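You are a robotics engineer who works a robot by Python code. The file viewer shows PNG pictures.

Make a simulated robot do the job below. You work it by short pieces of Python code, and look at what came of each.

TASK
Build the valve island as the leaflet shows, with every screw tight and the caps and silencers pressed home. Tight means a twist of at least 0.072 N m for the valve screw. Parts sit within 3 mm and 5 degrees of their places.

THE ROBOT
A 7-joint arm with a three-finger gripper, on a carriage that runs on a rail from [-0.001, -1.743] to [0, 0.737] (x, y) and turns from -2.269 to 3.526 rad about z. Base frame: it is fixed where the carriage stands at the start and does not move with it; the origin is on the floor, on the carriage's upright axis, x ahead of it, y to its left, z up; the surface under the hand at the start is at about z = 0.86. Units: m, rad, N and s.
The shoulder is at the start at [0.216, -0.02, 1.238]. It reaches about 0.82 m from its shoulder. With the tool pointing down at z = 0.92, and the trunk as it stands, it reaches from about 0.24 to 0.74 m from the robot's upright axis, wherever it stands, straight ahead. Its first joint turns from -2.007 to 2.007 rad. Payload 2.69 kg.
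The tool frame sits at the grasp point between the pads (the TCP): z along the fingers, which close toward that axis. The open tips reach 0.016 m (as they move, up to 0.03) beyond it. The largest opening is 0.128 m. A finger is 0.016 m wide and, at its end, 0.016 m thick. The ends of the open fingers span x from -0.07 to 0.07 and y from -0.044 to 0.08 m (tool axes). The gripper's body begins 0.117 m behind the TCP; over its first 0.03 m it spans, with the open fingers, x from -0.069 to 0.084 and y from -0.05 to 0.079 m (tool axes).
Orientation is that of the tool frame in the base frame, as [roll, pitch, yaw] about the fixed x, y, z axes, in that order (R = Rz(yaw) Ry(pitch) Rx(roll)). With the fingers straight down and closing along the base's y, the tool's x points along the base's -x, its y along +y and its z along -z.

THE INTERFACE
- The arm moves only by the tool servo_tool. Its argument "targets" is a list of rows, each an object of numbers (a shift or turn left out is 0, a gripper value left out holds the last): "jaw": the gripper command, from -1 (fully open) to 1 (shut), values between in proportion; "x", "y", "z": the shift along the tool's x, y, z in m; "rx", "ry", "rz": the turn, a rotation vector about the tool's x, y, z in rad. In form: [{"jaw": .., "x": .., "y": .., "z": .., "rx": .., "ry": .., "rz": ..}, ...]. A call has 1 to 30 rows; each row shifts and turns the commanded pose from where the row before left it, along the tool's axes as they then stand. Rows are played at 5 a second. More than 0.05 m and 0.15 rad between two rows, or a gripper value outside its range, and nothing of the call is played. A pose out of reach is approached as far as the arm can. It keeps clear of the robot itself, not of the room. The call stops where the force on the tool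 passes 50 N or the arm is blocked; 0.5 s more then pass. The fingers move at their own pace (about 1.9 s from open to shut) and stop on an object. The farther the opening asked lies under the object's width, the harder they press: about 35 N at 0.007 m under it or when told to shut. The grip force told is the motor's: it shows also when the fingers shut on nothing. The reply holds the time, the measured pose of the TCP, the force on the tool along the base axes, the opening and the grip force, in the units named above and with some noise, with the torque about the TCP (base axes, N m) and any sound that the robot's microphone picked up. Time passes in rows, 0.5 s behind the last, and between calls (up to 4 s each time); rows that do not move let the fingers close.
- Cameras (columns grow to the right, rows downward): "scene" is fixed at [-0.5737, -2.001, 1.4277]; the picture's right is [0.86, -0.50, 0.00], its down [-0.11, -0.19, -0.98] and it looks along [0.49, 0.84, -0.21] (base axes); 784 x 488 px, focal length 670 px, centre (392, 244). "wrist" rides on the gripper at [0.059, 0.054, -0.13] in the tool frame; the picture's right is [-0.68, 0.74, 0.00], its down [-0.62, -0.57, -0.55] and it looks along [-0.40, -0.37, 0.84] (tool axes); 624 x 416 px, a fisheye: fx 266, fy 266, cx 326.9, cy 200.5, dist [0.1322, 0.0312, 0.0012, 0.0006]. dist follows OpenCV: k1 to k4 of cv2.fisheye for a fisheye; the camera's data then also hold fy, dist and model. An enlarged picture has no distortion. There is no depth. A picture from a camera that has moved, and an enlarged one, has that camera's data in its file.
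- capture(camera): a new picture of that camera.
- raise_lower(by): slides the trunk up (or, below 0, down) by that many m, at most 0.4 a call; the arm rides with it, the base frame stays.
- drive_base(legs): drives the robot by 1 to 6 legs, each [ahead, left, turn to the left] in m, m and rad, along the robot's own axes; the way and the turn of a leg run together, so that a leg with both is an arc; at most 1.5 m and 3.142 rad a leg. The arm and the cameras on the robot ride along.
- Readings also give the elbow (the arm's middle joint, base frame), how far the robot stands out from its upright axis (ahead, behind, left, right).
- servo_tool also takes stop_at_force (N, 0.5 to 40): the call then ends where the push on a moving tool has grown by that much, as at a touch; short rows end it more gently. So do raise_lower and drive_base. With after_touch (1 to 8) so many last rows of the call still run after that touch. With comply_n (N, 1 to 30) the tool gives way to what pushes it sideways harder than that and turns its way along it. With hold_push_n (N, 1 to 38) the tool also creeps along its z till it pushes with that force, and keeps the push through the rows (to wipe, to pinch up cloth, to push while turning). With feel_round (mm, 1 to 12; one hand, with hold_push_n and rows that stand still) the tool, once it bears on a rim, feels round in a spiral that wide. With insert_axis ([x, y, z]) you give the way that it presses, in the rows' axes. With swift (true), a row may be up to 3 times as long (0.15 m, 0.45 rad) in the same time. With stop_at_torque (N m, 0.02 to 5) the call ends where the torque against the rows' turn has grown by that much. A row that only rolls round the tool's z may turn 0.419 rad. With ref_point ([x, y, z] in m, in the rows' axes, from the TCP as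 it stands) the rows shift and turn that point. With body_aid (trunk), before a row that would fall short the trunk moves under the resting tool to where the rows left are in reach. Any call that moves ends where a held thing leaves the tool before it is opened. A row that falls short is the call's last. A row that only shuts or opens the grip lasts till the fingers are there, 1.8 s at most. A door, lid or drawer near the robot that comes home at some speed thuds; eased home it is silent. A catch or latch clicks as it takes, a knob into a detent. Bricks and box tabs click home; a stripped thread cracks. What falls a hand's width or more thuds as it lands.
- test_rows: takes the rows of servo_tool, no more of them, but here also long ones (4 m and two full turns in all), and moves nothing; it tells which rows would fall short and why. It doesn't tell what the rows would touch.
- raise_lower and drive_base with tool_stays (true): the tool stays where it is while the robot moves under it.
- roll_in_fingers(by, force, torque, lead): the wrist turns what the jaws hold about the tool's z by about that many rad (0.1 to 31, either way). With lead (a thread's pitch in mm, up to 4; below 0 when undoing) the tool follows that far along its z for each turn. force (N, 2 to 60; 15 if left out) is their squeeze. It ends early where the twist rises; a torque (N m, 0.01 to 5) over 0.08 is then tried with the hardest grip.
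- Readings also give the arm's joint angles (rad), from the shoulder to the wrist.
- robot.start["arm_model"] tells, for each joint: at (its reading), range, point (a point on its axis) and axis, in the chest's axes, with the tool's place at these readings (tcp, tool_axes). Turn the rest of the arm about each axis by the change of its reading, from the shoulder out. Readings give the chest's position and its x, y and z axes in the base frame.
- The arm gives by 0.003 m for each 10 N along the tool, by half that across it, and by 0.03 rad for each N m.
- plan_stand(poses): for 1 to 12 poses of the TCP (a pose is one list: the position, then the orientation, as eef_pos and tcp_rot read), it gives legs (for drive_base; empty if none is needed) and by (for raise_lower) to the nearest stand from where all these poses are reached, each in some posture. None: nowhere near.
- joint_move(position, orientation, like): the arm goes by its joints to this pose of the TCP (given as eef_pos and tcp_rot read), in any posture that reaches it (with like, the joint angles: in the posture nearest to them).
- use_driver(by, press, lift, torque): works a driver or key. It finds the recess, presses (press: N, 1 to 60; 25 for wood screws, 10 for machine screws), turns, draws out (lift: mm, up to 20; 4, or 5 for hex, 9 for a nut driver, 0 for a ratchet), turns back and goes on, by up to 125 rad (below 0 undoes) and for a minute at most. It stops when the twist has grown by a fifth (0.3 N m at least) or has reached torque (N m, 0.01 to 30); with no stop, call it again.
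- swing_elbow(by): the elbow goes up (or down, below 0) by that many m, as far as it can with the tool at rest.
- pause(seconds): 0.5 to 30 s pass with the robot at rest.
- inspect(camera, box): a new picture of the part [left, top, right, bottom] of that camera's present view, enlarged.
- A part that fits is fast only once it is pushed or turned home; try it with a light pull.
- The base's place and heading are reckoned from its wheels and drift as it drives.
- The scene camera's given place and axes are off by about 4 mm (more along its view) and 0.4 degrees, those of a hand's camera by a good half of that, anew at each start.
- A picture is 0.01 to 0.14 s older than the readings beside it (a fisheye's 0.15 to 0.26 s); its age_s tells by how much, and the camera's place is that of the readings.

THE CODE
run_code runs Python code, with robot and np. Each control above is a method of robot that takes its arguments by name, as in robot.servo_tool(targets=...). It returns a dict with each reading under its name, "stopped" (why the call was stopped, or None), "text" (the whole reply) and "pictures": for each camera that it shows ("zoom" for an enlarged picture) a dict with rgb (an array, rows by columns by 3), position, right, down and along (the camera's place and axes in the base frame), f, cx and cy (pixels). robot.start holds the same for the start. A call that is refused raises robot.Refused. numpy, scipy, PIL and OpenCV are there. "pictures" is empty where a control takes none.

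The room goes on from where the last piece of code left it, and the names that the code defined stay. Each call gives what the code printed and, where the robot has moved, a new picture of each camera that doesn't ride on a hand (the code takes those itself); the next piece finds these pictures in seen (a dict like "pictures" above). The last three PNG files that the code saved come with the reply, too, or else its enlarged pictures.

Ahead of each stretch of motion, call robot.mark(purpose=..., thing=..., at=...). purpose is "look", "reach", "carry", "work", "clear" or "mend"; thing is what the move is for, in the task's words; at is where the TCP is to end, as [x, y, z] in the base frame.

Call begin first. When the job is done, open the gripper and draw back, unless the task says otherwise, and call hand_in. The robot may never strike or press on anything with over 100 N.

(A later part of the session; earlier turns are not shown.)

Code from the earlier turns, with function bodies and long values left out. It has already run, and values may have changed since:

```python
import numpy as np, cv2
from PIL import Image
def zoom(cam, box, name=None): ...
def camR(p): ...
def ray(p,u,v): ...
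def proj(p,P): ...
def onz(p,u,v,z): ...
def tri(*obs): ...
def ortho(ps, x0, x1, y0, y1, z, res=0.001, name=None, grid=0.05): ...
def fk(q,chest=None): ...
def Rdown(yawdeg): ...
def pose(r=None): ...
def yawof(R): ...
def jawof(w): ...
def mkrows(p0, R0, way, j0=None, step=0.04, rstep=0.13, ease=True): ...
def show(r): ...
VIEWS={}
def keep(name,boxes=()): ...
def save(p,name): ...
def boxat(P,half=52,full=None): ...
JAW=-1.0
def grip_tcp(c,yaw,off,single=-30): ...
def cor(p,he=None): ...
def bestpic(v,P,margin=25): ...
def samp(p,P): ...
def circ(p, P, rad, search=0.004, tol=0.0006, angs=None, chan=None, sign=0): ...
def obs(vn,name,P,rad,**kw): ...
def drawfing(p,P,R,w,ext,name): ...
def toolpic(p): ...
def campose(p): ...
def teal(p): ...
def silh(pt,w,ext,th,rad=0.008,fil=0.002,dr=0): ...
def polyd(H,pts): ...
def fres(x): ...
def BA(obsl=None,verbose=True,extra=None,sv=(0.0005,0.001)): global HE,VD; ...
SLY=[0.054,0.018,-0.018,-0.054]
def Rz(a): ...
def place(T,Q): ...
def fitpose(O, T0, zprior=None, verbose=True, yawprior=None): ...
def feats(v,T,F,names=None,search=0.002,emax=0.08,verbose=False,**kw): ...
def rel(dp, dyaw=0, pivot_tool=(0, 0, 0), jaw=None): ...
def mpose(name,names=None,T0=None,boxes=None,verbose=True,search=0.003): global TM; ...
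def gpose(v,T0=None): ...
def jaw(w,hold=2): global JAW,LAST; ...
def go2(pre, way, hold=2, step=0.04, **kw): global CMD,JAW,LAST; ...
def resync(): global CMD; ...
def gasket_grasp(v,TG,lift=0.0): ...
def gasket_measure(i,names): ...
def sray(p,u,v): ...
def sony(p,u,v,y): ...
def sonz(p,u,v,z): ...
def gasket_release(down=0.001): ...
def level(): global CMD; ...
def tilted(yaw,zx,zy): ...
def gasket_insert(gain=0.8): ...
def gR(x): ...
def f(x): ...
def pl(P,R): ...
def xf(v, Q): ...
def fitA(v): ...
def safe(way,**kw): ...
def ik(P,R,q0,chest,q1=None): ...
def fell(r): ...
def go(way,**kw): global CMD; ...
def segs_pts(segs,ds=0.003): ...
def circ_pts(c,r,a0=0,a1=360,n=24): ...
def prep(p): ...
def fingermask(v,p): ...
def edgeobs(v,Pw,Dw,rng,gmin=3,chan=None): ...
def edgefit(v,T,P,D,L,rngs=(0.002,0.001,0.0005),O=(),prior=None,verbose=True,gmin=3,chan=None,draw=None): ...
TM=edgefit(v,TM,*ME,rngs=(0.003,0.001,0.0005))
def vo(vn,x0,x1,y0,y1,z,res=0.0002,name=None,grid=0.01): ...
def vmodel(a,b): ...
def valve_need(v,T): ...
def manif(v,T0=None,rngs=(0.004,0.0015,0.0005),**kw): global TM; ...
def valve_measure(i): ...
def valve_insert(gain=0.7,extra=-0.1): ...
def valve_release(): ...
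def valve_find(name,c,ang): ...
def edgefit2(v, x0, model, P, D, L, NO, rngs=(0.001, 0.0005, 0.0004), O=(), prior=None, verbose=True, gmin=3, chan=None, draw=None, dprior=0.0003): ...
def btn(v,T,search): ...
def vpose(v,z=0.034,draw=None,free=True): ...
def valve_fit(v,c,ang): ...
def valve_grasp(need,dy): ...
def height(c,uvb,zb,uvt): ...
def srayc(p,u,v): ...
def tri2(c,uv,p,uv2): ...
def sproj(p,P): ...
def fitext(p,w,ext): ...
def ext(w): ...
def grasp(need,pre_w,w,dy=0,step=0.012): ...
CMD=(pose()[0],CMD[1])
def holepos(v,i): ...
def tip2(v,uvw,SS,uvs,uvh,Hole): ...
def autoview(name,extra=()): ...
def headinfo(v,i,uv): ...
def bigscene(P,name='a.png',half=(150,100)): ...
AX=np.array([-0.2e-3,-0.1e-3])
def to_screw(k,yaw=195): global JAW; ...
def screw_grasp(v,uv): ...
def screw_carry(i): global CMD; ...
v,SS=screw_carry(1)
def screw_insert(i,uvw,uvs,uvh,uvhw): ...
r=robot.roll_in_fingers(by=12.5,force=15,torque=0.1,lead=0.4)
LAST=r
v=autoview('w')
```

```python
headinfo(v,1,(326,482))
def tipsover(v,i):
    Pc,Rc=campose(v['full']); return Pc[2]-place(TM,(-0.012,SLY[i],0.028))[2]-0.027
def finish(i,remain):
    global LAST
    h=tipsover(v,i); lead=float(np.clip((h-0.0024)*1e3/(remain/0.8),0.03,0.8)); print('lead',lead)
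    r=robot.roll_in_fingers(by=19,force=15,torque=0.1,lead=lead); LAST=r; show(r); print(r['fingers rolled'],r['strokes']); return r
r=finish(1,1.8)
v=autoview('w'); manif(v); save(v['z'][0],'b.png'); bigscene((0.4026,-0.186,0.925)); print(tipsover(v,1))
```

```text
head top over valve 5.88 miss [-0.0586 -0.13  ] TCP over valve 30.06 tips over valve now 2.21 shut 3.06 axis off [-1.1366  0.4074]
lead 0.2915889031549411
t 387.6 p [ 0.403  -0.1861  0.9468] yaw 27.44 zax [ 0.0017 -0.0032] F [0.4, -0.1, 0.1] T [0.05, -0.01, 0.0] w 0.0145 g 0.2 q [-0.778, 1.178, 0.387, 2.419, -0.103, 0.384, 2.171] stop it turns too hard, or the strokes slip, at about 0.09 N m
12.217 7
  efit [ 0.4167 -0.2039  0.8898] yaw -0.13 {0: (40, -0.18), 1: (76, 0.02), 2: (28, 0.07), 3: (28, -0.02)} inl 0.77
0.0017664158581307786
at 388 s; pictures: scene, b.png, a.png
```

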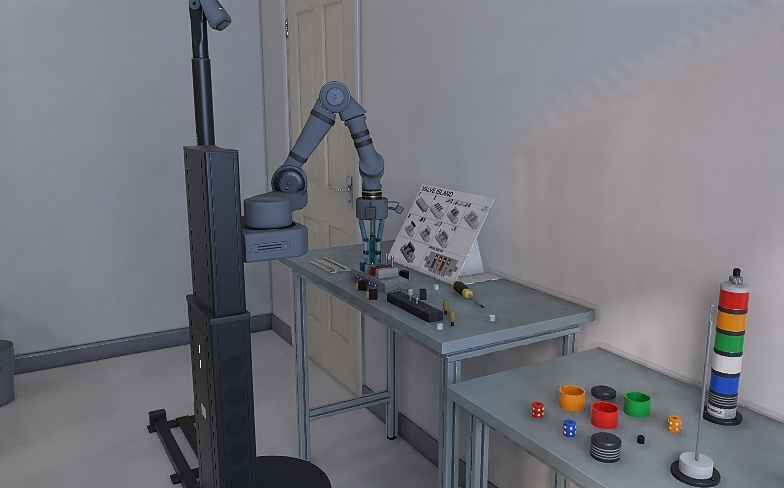

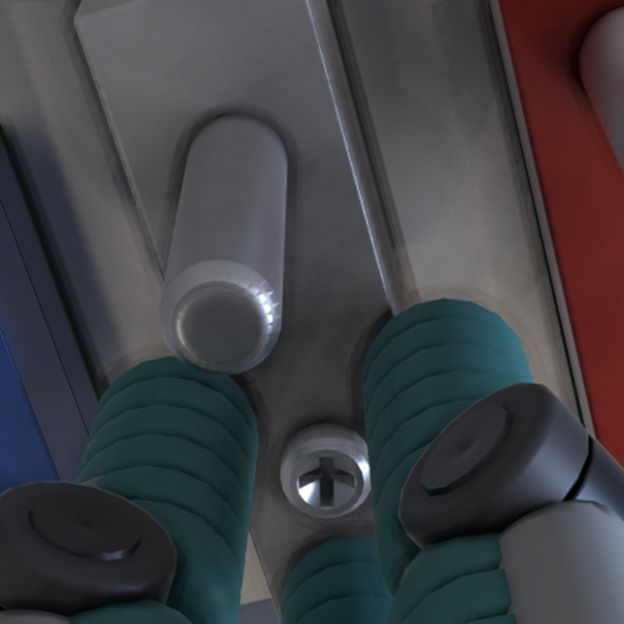

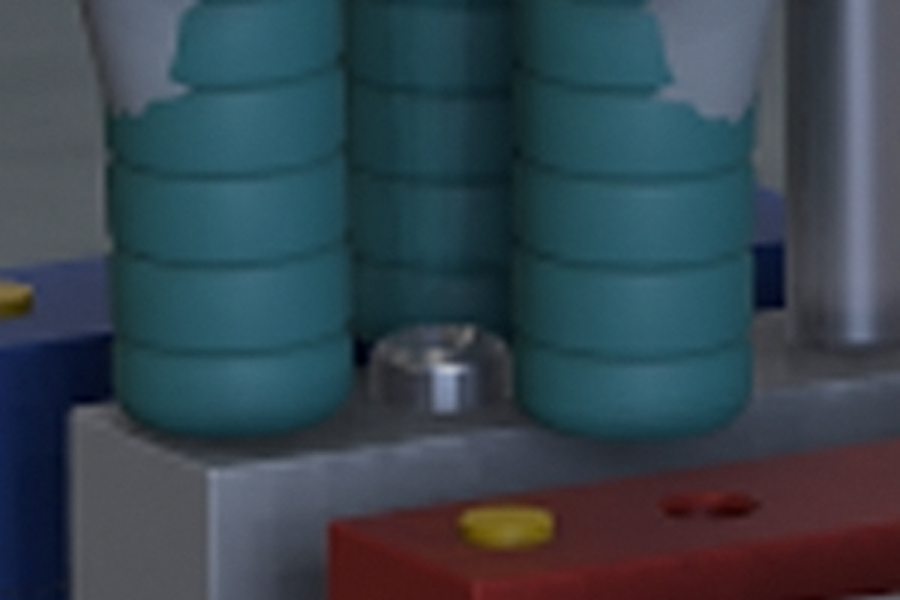

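```python
before=zoom('wrist',[305,150,345,190]); resync()
r=robot.servo_tool(targets=[{'jaw':1.0},{}]); LAST=r; show(r)
r=robot.servo_tool(targets=[{'rz':0.05}]*8,stop_at_torque=0.13); LAST=r; show(r); print(r['text'])
after=zoom('wrist',[305,150,345,190])
def toplook(p,P,n=0.008,res=0.00004):
    return ortho([cor(p)],P[0]-n,P[0]+n,P[1]-n,P[1]+n,P[2],res,grid=0)
def headlook(p):
    Pc,Rc=campose(p); return toplook(p,Pc+Rc@np.array([0,0,0.025]))
save(np.hstack([headlook(before),headlook(after)]),'a.png')
```

```text
t 388.6 p [ 0.403  -0.1861  0.9467] yaw 27.56 zax [ 0.0026 -0.005 ] F [0.3, -0.4, 0.2] T [0.0, 0.01, 0.02] w 0.0088 g 35.2 q [-0.778, 1.18, 0.387, 2.421, -0.105, 0.382, 2.173] stop None
t 391.8 p [ 0.4031 -0.1861  0.9466] yaw 4.70 zax [-0.0005 -0.0057] F [-0.2, 0.6, 0.2] T [-0.02, -0.04, 0.1] w 0.0088 g 34.5 q [-0.871, 1.286, 0.417, 2.361, -0.119, 0.417, 2.55] stop None
clock: 391.8
eef_pos: [0.4031, -0.1861, 0.9466]
tcp_rot: [3.136, 0.001, 0.082]
wrist_force: [-0.2, 0.6, 0.2]
torque: [-0.02, -0.04, 0.1]
gripper_width: 0.0088
grasp_force: 34.5
joint angles: [-0.871, 1.286, 0.417, 2.361, -0.119, 0.417, 2.55]
elbow: [0.2966, -0.1364, 1.4305]
joints allow a turn about the tool's z of: [0.524, -5.76]
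trunk travel left (down, up): [-0.8, 0.19]
robot x, y, heading: [-0.0017, -0.1979, -0.005]
stands out: [0.491, 0.218, 1.144, 1.756]
chest position: [0.0005, -0.1977, 1.1842]
chest axes: [[1.0, 0.0, 0.0], [0.0, 1.0, 0.0], [0.0, 0.0, 1.0]]
stops so far: 1
at 392 s; pictures: scene, a.png
```

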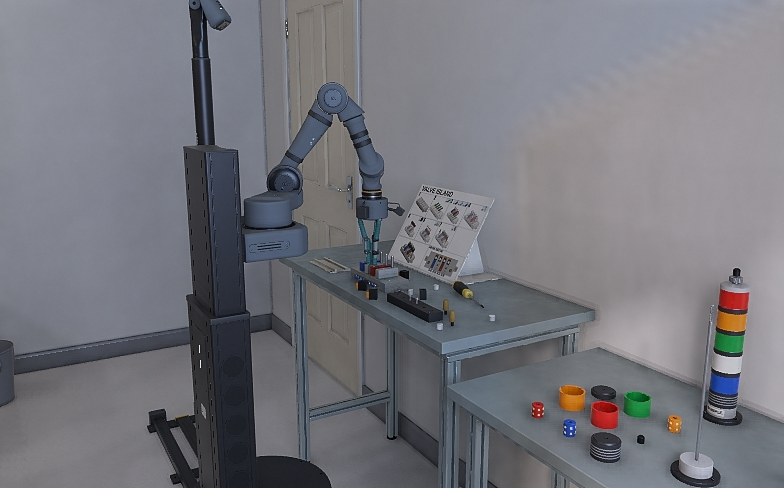

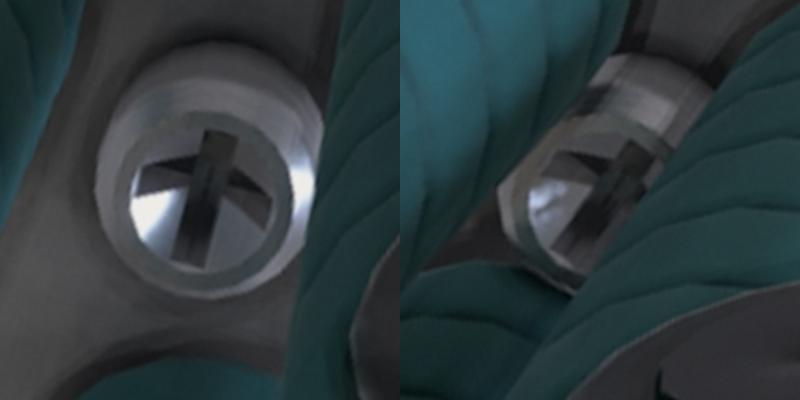

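```python
ts=[]
for k in range(5):
    r=robot.pause(seconds=0.5); ts.append(r['torque'][2])
LAST=r; print(ts,np.mean(ts)); print(r['text'])
```

```text
[0.02, 0.07, 0.06, 0.04, 0.08] 0.054000000000000006
clock: 394.4
eef_pos: [0.4031, -0.1861, 0.9466]
tcp_rot: [3.137, 0.0, 0.079]
wrist_force: [-0.4, 0.5, 0.7]
mean force: [-0.3, 0.0, 0.18]
torque: [-0.01, -0.01, 0.08]
gripper_width: 0.0088
grasp_force: 34.7
joint angles: [-0.871, 1.288, 0.417, 2.361, -0.117, 0.415, 2.552]
elbow: [0.2966, -0.1364, 1.4305]
trunk travel left (down, up): [-0.8, 0.19]
robot x, y, heading: [-0.0017, -0.1979, -0.005]
stands out: [0.491, 0.219, 1.144, 1.756]
chest position: [0.0005, -0.1977, 1.1842]
chest axes: [[1.0, 0.0, 0.0], [0.0, 1.0, 0.0], [0.0, 0.0, 1.0]]
stops so far: 1
at 394 s; pictures: scene
```

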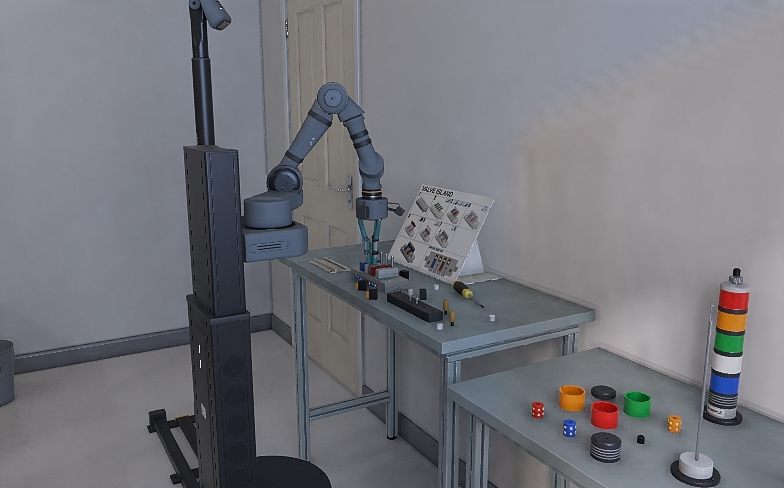

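```python
before=after
r=robot.servo_tool(targets=[{'rz':0.04}]*10,stop_at_torque=0.07); LAST=r; show(r)
after=zoom('wrist',[305,150,345,190]); save(np.hstack([headlook(before),headlook(after)]),'a.png')
```

```text
t 395.3 p [ 0.403  -0.1861  0.9466] yaw 2.29 zax [ 0.0023 -0.0075] F [0.1, -0.1, -0.7] T [0.0, 0.0, 0.06] w 0.0088 g 34.8 q [-0.874, 1.292, 0.417, 2.36, -0.119, 0.415, 2.592] stop stopped in row 3: the torque grew by the amount asked; the commanded pose is now the measured one
at 395 s; pictures: scene, a.png
```

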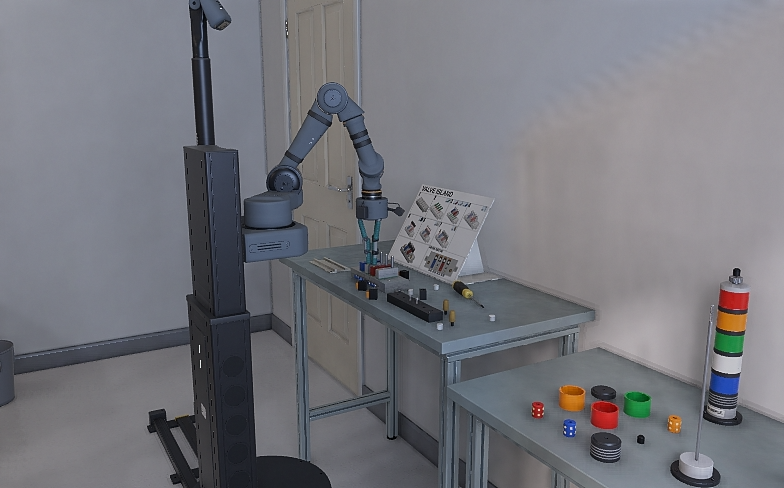

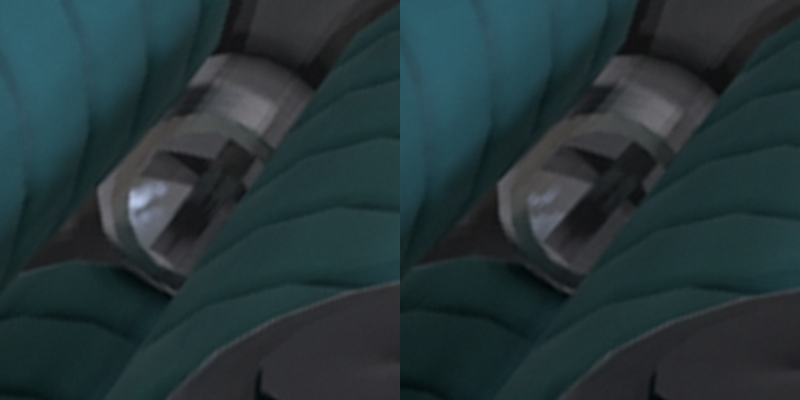

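```python
r=jaw(0.015,hold=1)
v=to_screw(2)
```

```text
t 396.0 p [ 0.4029 -0.1861  0.9469] yaw 2.29 zax [ 0.0023 -0.0075] F [0.3, -0.4, 1.5] T [0.03, 0.05, 0.02] w 0.0145 g 0.1 q [-0.874, 1.292, 0.417, 2.36, -0.12, 0.417, 2.592] stop None
t 396.9 p [ 0.4011 -0.1859  0.9868] yaw 2.29 zax [-0.0012  0.0055] F [-0.2, 0.0, 0.7] T [-0.01, 0.0, 0.02] w 0.0145 g 0.0 q [-0.838, 1.26, 0.274, 2.342, -0.147, 0.611, 2.513] stop None
t 403.7 p [ 0.3607 -0.4825  0.9382] yaw 195.10 zax [0.0005 0.0059] F [0.1, 0.6, -0.3] T [-0.01, -0.02, 0.01] w 0.0216 g 0.0 q [0.183, 0.873, 0.508, 2.224, -0.113, 0.476, -1.445] stop None
at 404 s; pictures: scene, b.png
```

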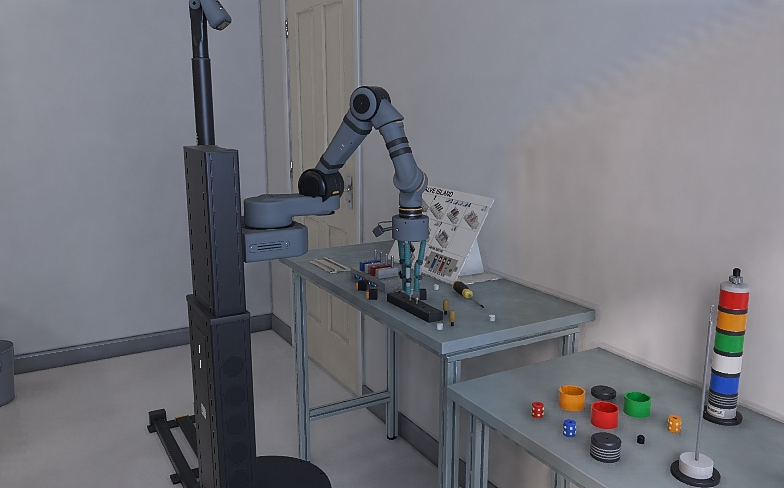

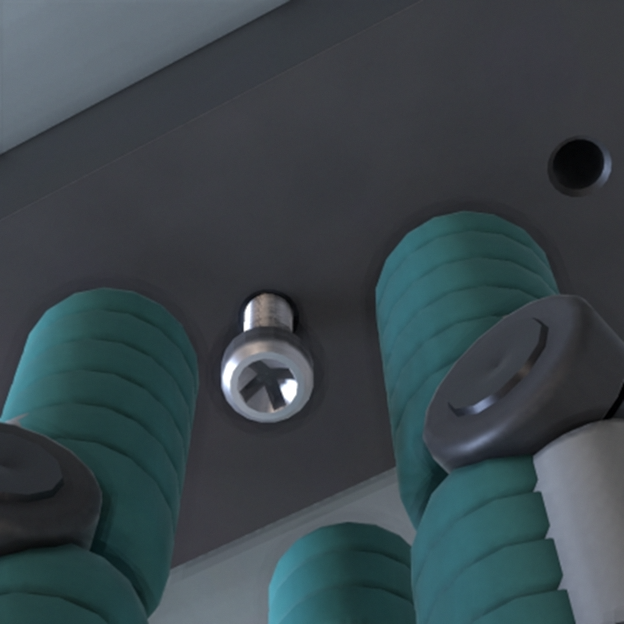

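```python
def grasp(need,pre_w,w,dy=0,step=0.012,zp=0.025):
    t=rel(need,np.radians(dy),(0,0,zp),jawof(pre_w)); R=Rdown(yawof(t[1])); t=(t[0]+(t[1]-R)@np.array([0,0,zp]),R,t[2])
    return go([t],step=step,post=[{'jaw':jawof(w)},{},{}])
def trim(g=0.7):
    global CMD
    z=pose()[1][:2,2]; zc=CMD[1][:2,2]; z=zc+(z-zc)*g; CMD=(CMD[0],tilted(yawof(CMD[1]),*z))
trim(0.8)
r=screw_grasp(v,(267,386)); assert 0.0075<r['gripper_width']<0.0105
v,SS=screw_carry(2)
```

```text
[ 0.3594 -0.4857  0.9011] [ 0.3606 -0.482   0.938 ] [-0.0014 -0.0037 -0.0151]
t 405.5 p [ 0.3591 -0.4863  0.9233] yaw 195.10 zax [-0.0032 -0.0035] F [0.3, -0.3, -0.2] T [-0.01, 0.0, -0.01] w 0.0087 g 35.2 q [0.106, 0.977, 0.585, 2.176, -0.122, 0.44, -1.449] stop None
t 408.6 p [ 0.4041 -0.221   0.9847] yaw 195.10 zax [-0.0032 -0.0035] F [0.0, 0.1, -0.4] T [-0.03, 0.0, 0.01] w 0.0087 g 35.2 q [-0.595, 1.075, 0.236, 2.421, -0.152, 0.564, -0.881] stop None
  efit [ 0.4154 -0.2043  0.8898] yaw -0.05 {0: (76, -0.03), 1: (33, 0.11), 2: (28, 0.02), 3: (28, -0.02)} inl 0.92
at 409 s; pictures: scene, a.png, c.png
```

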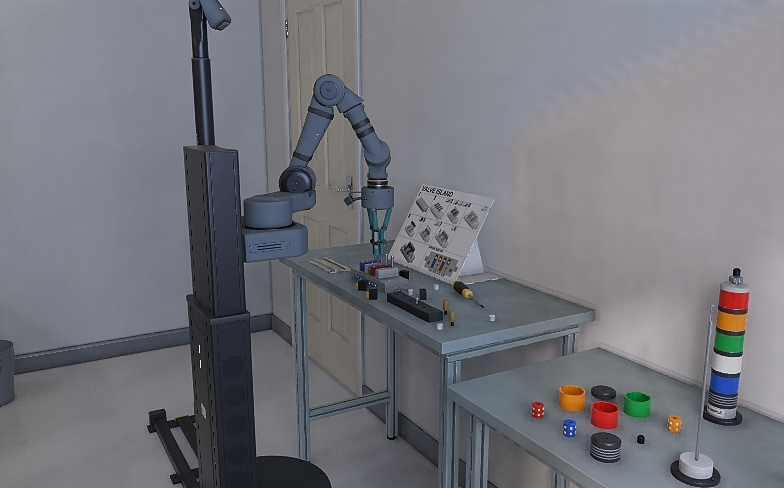

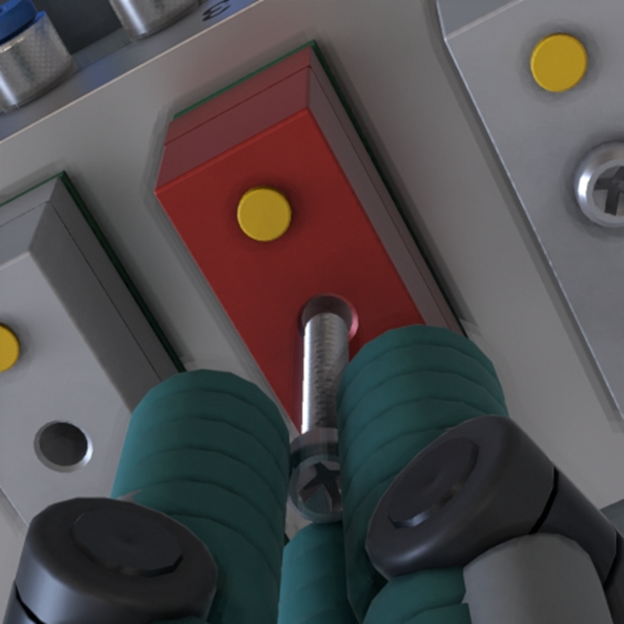

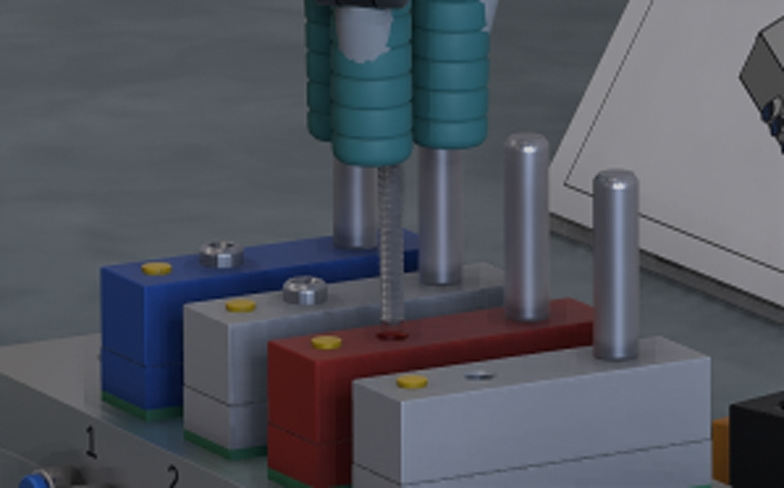

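```python
def screw_insert(i,uvw,uvs,uvh,uvhw):
    Hb,Hm=holepos(v,i); c=cor(v['z'][0]); Hw=onz(c,*uvhw,Hm[2]); print(Hb,Hm,Hw)
    Pc,Rc=campose(v['full']); X,e=tip2(v,uvw,SS,uvs,uvh,Hw); need=Hw-X; print('tip in tool',Rc.T@(X-Pc),e,'need',need)
    t1=rel((need[0]*0.85,need[1]*0.85,min(need[2]+0.0025,-0.0003)),0)
    r=go([t1,(t1[0]+[0,0,-0.007],None,None)],step=0.0014,ease=False,stop_at_force=3)
    if r['stopped']: return r
    r=go([(CMD[0]+[0,0,-0.022],None,None)],step=0.0045,ease=False,stop_at_force=4,post=[{'z':0.001}]*8)
    return r
r=screw_insert(2,(326,330),(393,319),(393,336),(329,320))
v=autoview('w'); manif(v); headinfo(v,2,(320,488)); h=tipsover(v,2)
if r['stopped'] and 0.003<h<0.0056:
    robot.mark(purpose='work',thing='valve screw',at=[0.4028,-0.222,0.947])
    r=robot.roll_in_fingers(by=12.5,force=15,torque=0.1,lead=0.4); LAST=r; show(r); print(r['fingers rolled'],r['strokes'])
    v=autoview('w'); manif(v); print(tipsover(v,2))
save(v['z'][0],'b.png'); bigscene((0.4026,-0.222,0.925));
```

```text
[ 0.4037 -0.2227  0.918 ] [ 0.4034 -0.2223  0.918 ] [ 0.4038 -0.2222  0.918 ]
tip in tool [-0.0004 -0.      0.0632] 0.00022311571004519944 need [ 0.0002  0.0003 -0.0035]
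t 410.2 p [ 0.4018 -0.2209  0.9769] yaw 195.10 zax [-0.0032 -0.0035] F [-0.1, 0.1, -0.2] T [0.01, -0.04, -0.02] w 0.0087 g 35.1 q [-0.681, 1.183, 0.29, 2.382, -0.148, 0.546, -0.897] stop None
t 413.2 p [ 0.4026 -0.222   0.9481] yaw 195.10 zax [-0.0051 -0.0041] F [-0.7, -0.3, 0.3] T [-0.01, 0.0, -0.04] w 0.0087 g 34.8 q [-0.693, 1.199, 0.389, 2.398, -0.117, 0.412, -0.86] stop stopped in row 13: the force on the tool changed by as much as was asked; the commanded pose now lies on the row's line, as far along as the tool got
  efit [ 0.4152 -0.2034  0.89  ] yaw 0.04 {0: (76, -0.01), 1: (26, 0.16), 2: (28, 0.02), 3: (28, -0.01)} inl 0.85
head top over valve 8.08 miss [-0.1397 -0.2597] TCP over valve 31.47 tips over valve now 4.49 shut 4.47 axis off [ 0.9527 -0.2333]
t 455.8 p [ 0.4017 -0.2214  0.9485] yaw 19.19 zax [0.0007 0.0041] F [-0.5, 1.0, 0.1] T [0.03, -0.02, -0.02] w 0.0151 g 0.2 q [-0.73, 1.255, 0.405, 2.377, -0.094, 0.419, 2.166] stop None
12.497 6
  efit [ 0.4162 -0.2044  0.89  ] yaw -0.08 {0: (36, -0.1), 1: (76, 0.01), 2: (27, 0.07), 3: (28, -0.02)} inl 0.82
0.0031213493576972805
at 456 s; pictures: scene, b.png, a.png
```

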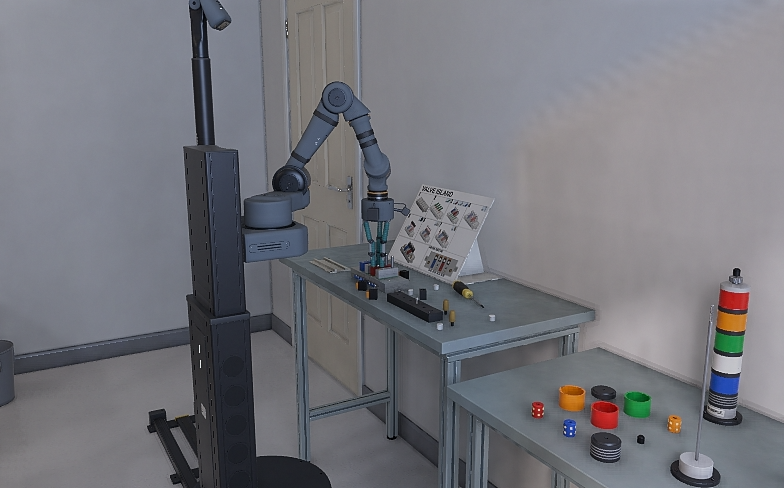

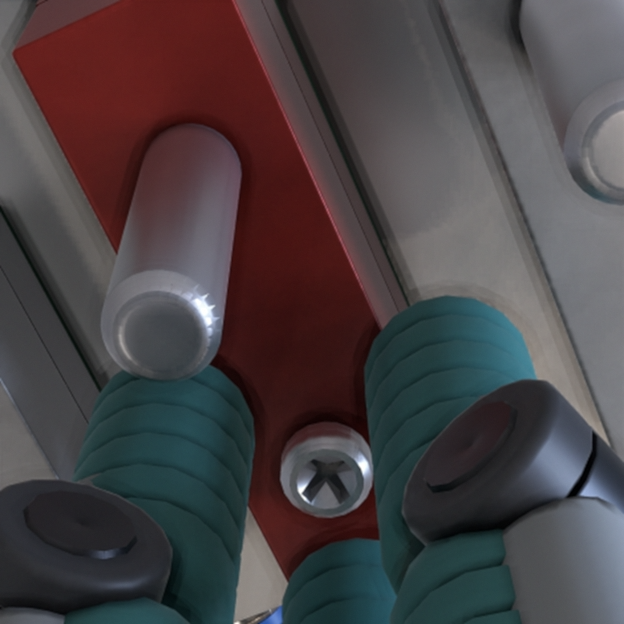

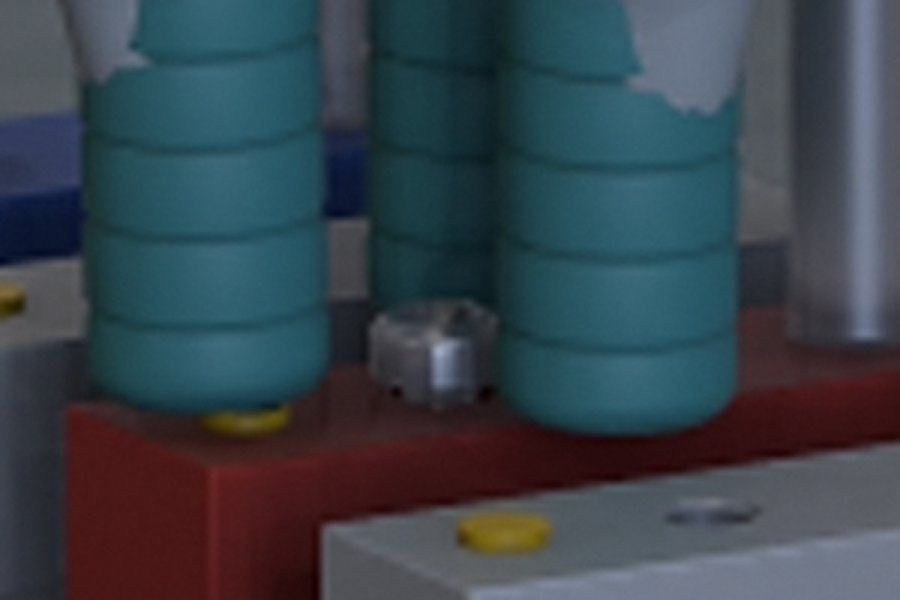

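```python
r=robot.roll_in_fingers(by=19,force=15,torque=0.11,lead=0.15); LAST=r; show(r); print(r['fingers rolled'],r['strokes'])
v=autoview('w'); manif(v); save(v['z'][0],'b.png'); bigscene((0.4026,-0.222,0.925)); print(tipsover(v,2))
```

```text
t 526.7 p [ 0.4019 -0.2215  0.9481] yaw 136.19 zax [-0.0032  0.0039] F [0.5, 0.4, 0.7] T [0.02, -0.03, -0.01] w 0.0143 g 0.1 q [-0.452, 0.885, 0.335, 2.539, -0.075, 0.312, 0.253] stop the twist at the wrist rose to the torque asked for
13.16 9
  efit [ 0.4162 -0.1982  0.8949] yaw -0.05 {0: (46, 0.01), 1: (61, -0.01), 3: (6, 0.02)} inl 0.77
-0.0021244134331099597
at 527 s; pictures: scene, b.png, a.png
```

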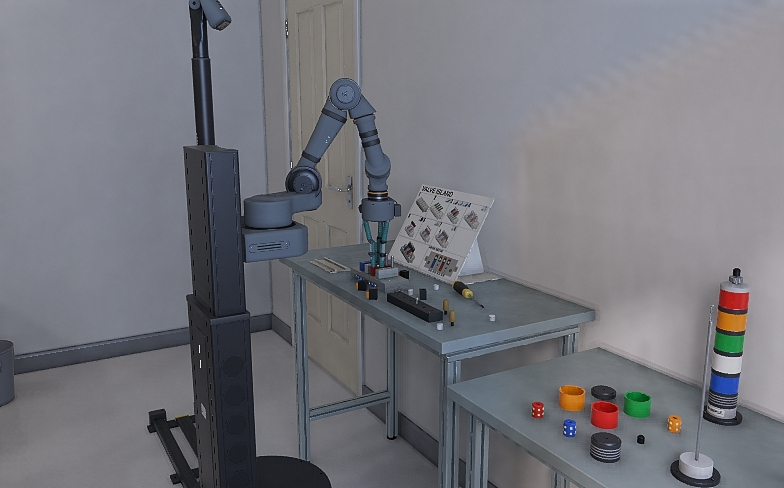

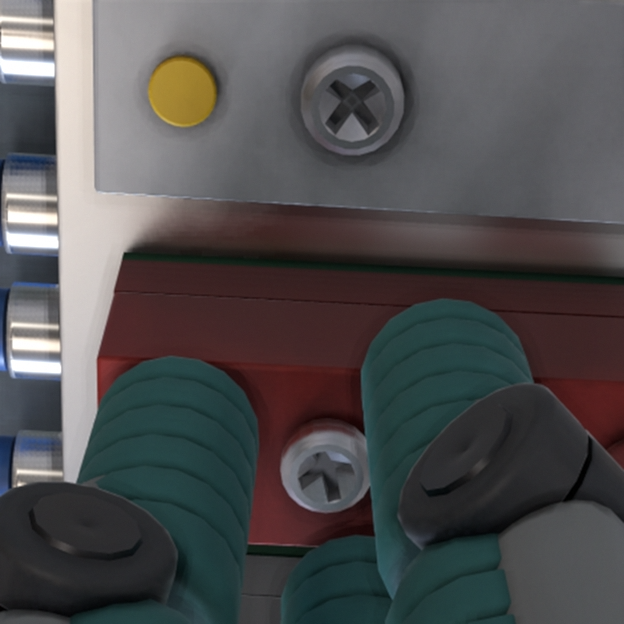

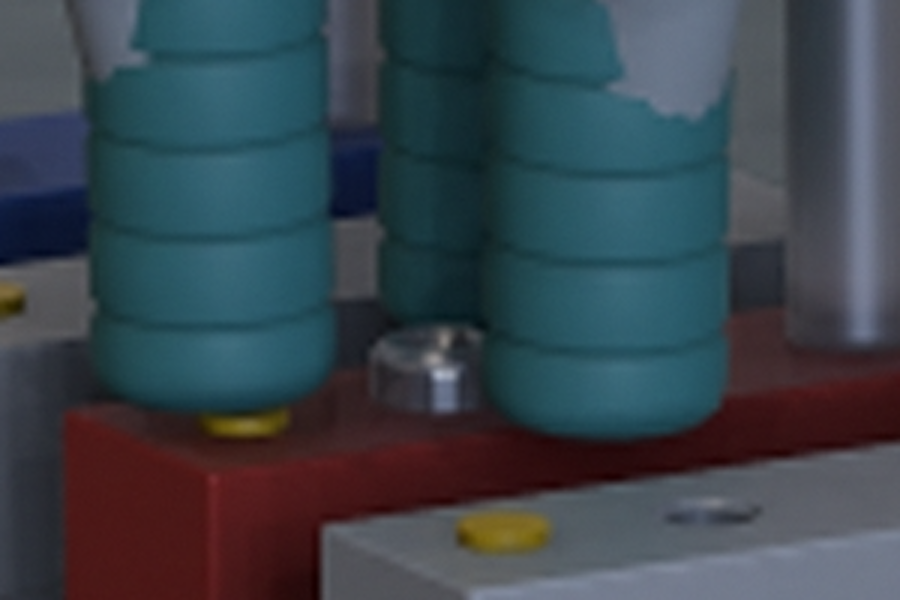

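```python
def to_screw(k,yaw=195):
    global JAW,CMD
    CMD=(pose()[0],tilted(yawof(pose()[1]),*(pose()[1][:2,2]*0.3))); JAW=jawof(LAST['gripper_width']); p0=CMD[0]
    sc=np.array([0.3594,-0.4170-0.0342*k])
    robot.mark(purpose='clear',thing='valve screw',at=[p0[0],p0[1],0.99])
    y0=yawof(CMD[1])
    r=safe([(p0+[-0.002,0,0.04],Rdown(y0),None)])
    robot.mark(purpose='reach',thing='valve screw',at=[*sc,0.923])
    ym=y0+((yaw-y0))*0.5
    r=safe([((0.385,(p0[1]+sc[1])/2,0.99),Rdown(ym),jawof(0.022)),((*sc,0.965),Rdown(yaw),None),((*sc,0.94),None,None)],hold=2)
    v=keep('s',[[285,115,370,200]]); save(v['z'][0],'b.png'); return v
v=to_screw(3); save(v['full'],'a.png')
```

```text
t 527.6 p [ 0.4019 -0.2231  0.9866] yaw 135.96 zax [-0.0004  0.0039] F [-0.1, 0.6, -0.3] T [0.02, 0.03, 0.02] w 0.0143 g 0.1 q [-0.494, 0.951, 0.188, 2.478, -0.138, 0.553, 0.166] stop None
t 530.4 p [ 0.3601 -0.5197  0.9394] yaw 194.99 zax [-0.0011  0.0003] F [0.7, 0.2, 0.0] T [0.02, 0.0, -0.04] w 0.0224 g 0.0 q [0.152, 0.967, 0.581, 2.044, -0.155, 0.6, -1.531] stop None
at 530 s; pictures: scene, b.png, a.png
```

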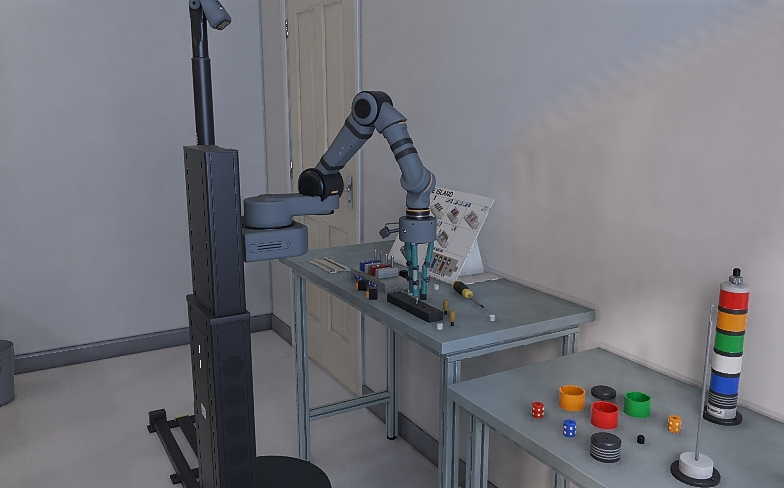

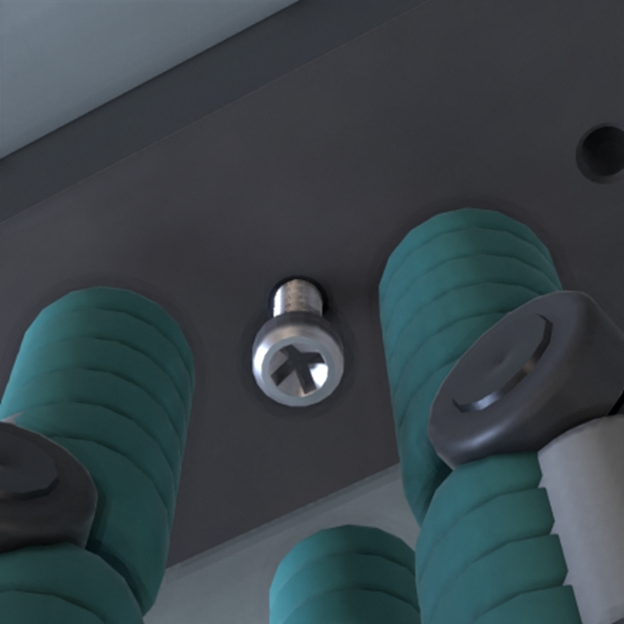

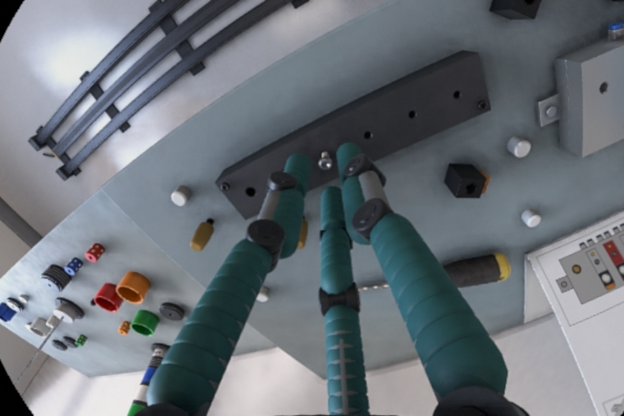

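```python
vS=keep('right',[[150,170,250,270],[220,250,320,350],[425,130,555,240]])
r=screw_grasp(v,(299,370)); assert 0.0075<r['gripper_width']<0.0105
v,SS=screw_carry(3)
```

```text
[ 0.359  -0.5209  0.9018] [ 0.3596 -0.5204  0.9403] [-0.0008 -0.0005 -0.0167]
t 532.5 p [ 0.3594 -0.52    0.9229] yaw 194.99 zax [-0.0014  0.0013] F [-0.4, -0.8, 0.2] T [-0.02, 0.01, 0.01] w 0.0089 g 34.6 q [0.145, 0.977, 0.63, 2.051, -0.14, 0.534, -1.518] stop None
t 535.4 p [ 0.4025 -0.2576  0.985 ] yaw 194.99 zax [-0.0014  0.0013] F [-0.6, 1.0, 0.5] T [0.01, -0.01, 0.02] w 0.0089 g 34.5 q [-0.508, 1.096, 0.25, 2.395, -0.148, 0.579, -0.997] stop None
  efit [ 0.4158 -0.2052  0.8894] yaw 0.15 {0: (76, -0.03), 1: (41, 0.07), 2: (28, 0.02), 3: (23, -0.03)} inl 0.90
at 535 s; pictures: scene, a.png, c.png
```

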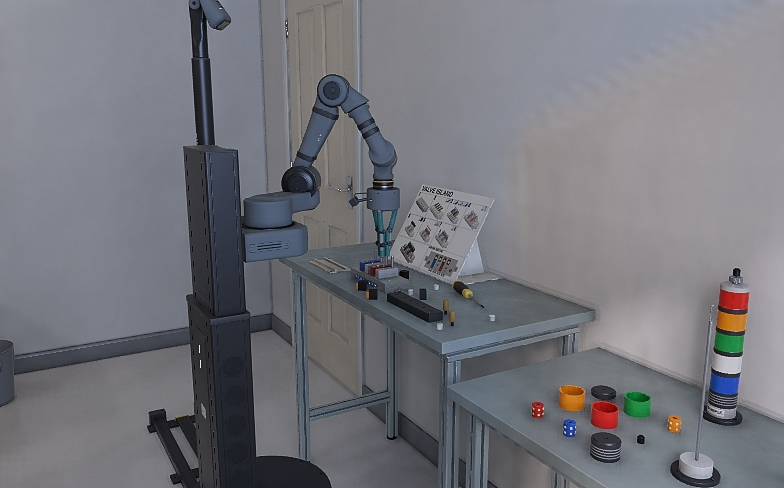

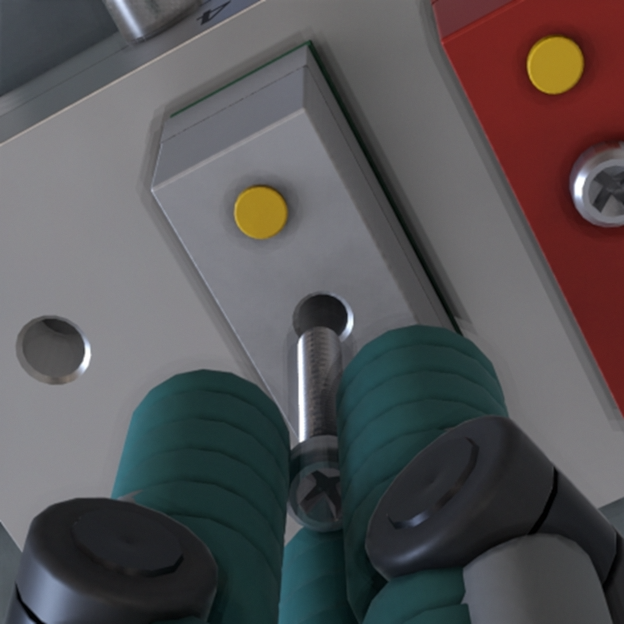

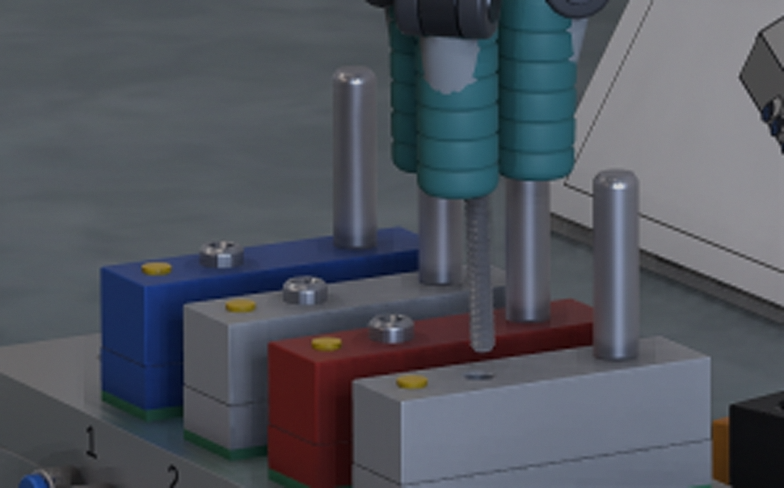

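```python
r=screw_insert(3,(320,343),(483.5,348),(480,376),(323,318))
v=autoview('w'); manif(v); headinfo(v,3,(319,497)); h=tipsover(v,3)
if r['stopped'] and 0.0025<h<0.0056:
    robot.mark(purpose='work',thing='valve screw',at=[0.4028,-0.258,0.947])
    lead=float(np.clip((h*1e3-3.4)/2,0.03,0.5)); print(lead)
    r=robot.roll_in_fingers(by=12.5,force=15,torque=0.1,lead=lead); LAST=r; show(r); print(r['fingers rolled'],r['strokes'])
    v=autoview('w'); manif(v); print(tipsover(v,3))
save(v['z'][0],'b.png'); bigscene((0.4026,-0.258,0.925));
```

```text
[ 0.4038 -0.2594  0.9176] [ 0.4039 -0.2593  0.9176] [ 0.4038 -0.2592  0.9176]
tip in tool [-0.0006 -0.0012  0.0619] 2.6762721096329626e-05 need [-0.0005  0.0006 -0.0057]
t 537.4 p [ 0.4024 -0.2575  0.9765] yaw 194.99 zax [-0.0014  0.0013] F [0.0, 0.1, -0.2] T [0.04, 0.0, 0.01] w 0.0089 g 34.8 q [-0.513, 1.1, 0.283, 2.405, -0.136, 0.527, -0.983] stop None
t 540.5 p [ 0.402  -0.2574  0.9486] yaw 194.99 zax [-0.0011  0.0003] F [0.3, -0.8, 0.9] T [0.0, -0.06, -0.02] w 0.0089 g 34.7 q [-0.59, 1.196, 0.405, 2.384, -0.105, 0.408, -0.97] stop stopped in row 13: the force on the tool changed by as much as was asked; the commanded pose now lies on the row's line, as far along as the tool got
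  efit [ 0.4142 -0.2047  0.8903] yaw -0.02 {0: (76, -0.03), 1: (39, 0.12), 2: (28, 0.06), 3: (22, -0.02)} inl 0.85
head top over valve 8.18 miss [-0.2402 -0.4531] TCP over valve 29.65 tips over valve now 2.65 shut 2.65 axis off [ 0.9263 -0.3548]
0.03
t 576.8 p [ 0.4021 -0.2577  0.9482] yaw 18.28 zax [0.0002 0.0091] F [-0.1, -0.7, 0.7] T [0.02, 0.01, 0.01] w 0.0148 g 0.0 q [-0.635, 1.26, 0.424, 2.347, -0.093, 0.436, 2.07] stop None
12.497 5
  efit [ 0.4165 -0.2042  0.89  ] yaw -0.07 {0: (35, -0.11), 1: (76, 0.01), 2: (24, 0.07), 3: (28, -0.01)} inl 0.79
0.0021458811137271792
at 577 s; pictures: scene, b.png, a.png
```

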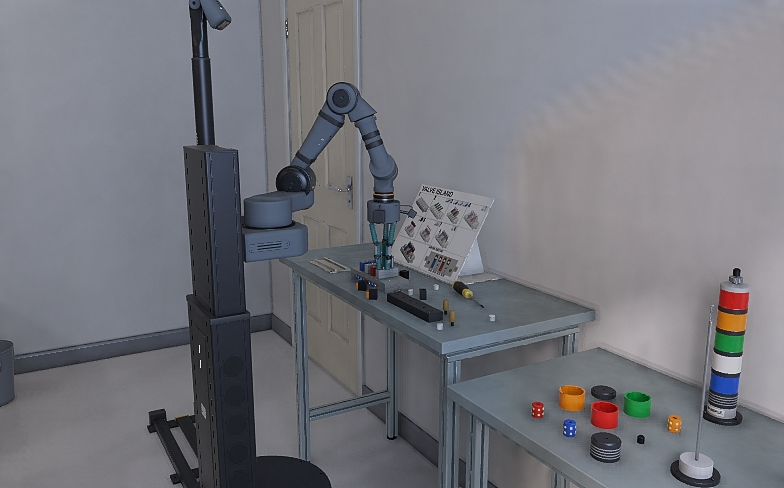

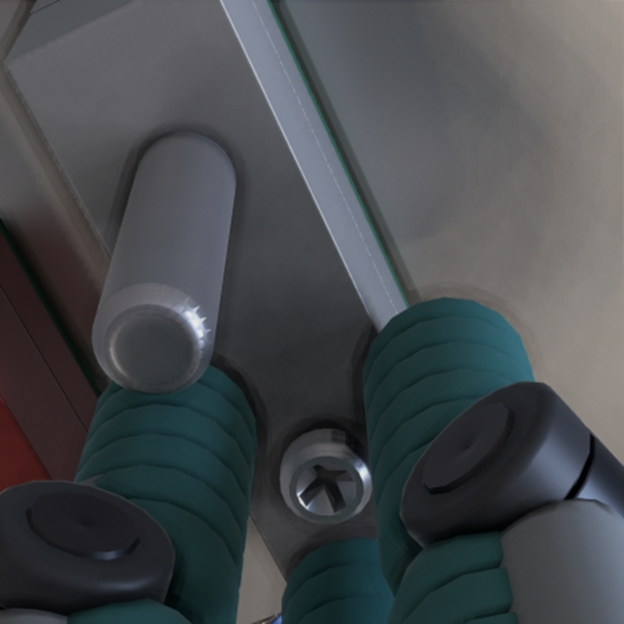

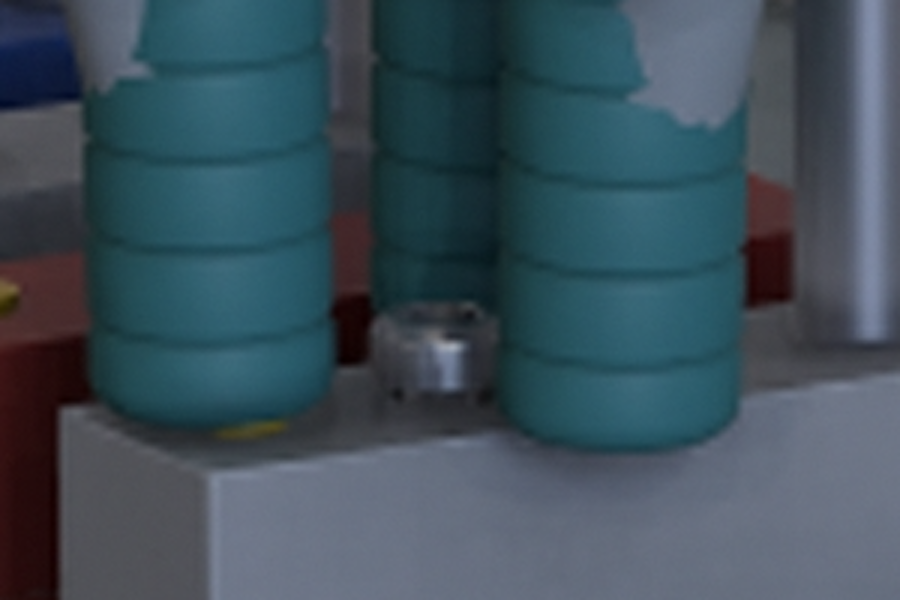

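```python
r=robot.roll_in_fingers(by=19,force=15,torque=0.11,lead=0.02); LAST=r; show(r); print(r['fingers rolled'],r['strokes'])
v=autoview('w'); save(v['z'][0],'b.png'); bigscene((0.4026,-0.258,0.925));
```

```text
t 650.0 p [ 0.4021 -0.2576  0.9484] yaw 142.90 zax [-0.004   0.0063] F [-0.1, 0.0, -0.2] T [0.02, -0.01, 0.01] w 0.0156 g 0.2 q [-0.295, 0.803, 0.326, 2.543, -0.07, 0.321, 0.051] stop the twist at the wrist rose to the torque asked for
14.347 8
at 650 s; pictures: scene, b.png, a.png
```

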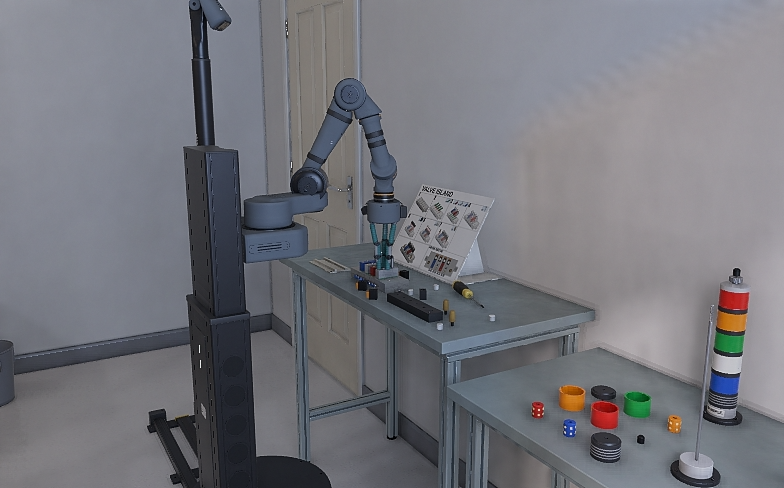

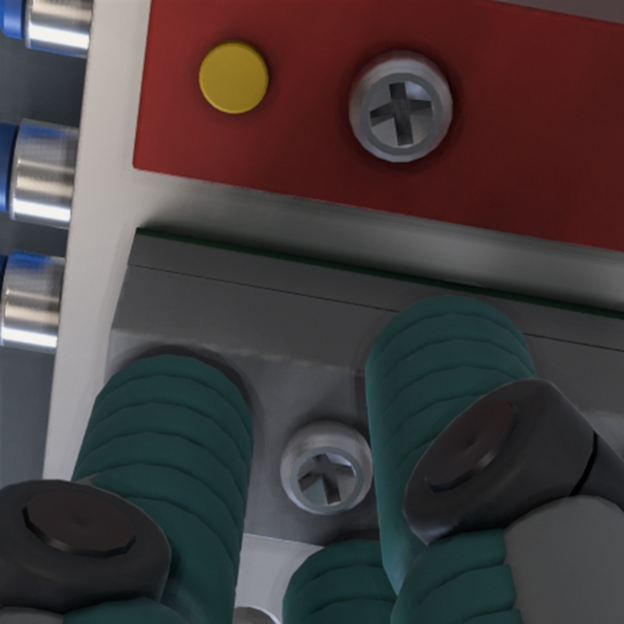

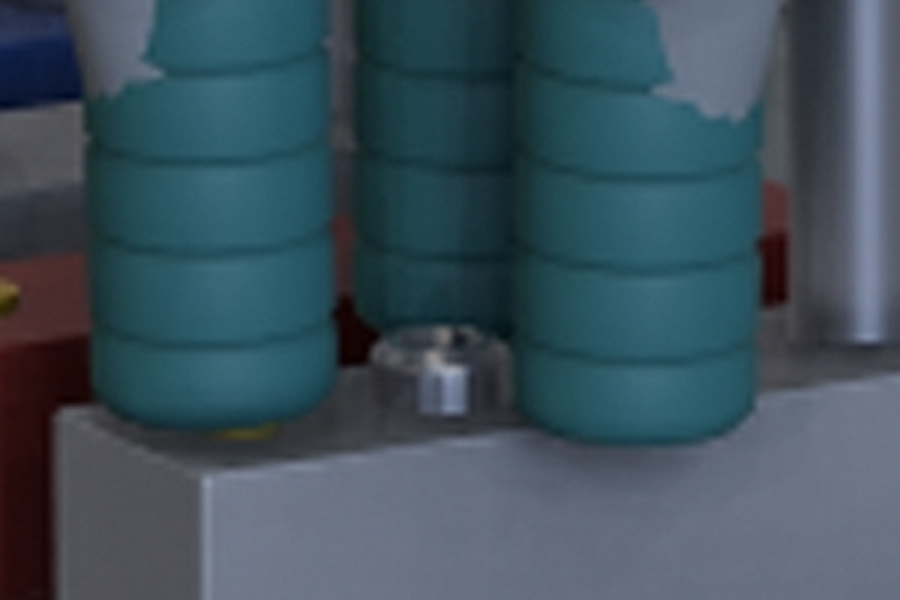

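```python
save(VIEWS['p4']['z'][7],'a.png')
A=vo('p4',0.30,0.36,-0.28,-0.22,0.886,0.00012,'t.png'); A=np.array(Image.open('t.png'))
B=vo('p4',0.41,0.47,-0.45,-0.39,0.886,0.00012,'t.png'); B=np.array(Image.open('t.png'))
C=vo('m1',0.475,0.535,-0.235,-0.175,0.886,0.00012,'t.png'); C=np.array(Image.open('t.png'))
D=vo('start',0.285,0.345,-0.38,-0.32,0.886,0.00012,'t.png'); D=np.array(Image.open('t.png'))
save(np.clip((np.vstack([np.hstack([A,B]),np.hstack([C,D])])/255.)**0.6*255,0,255).astype(np.uint8),'b.png')
zoom('scene',[346,272,392,302],'c.png');
```

```text
at 650 s; pictures: t.png, b.png, c.png
```

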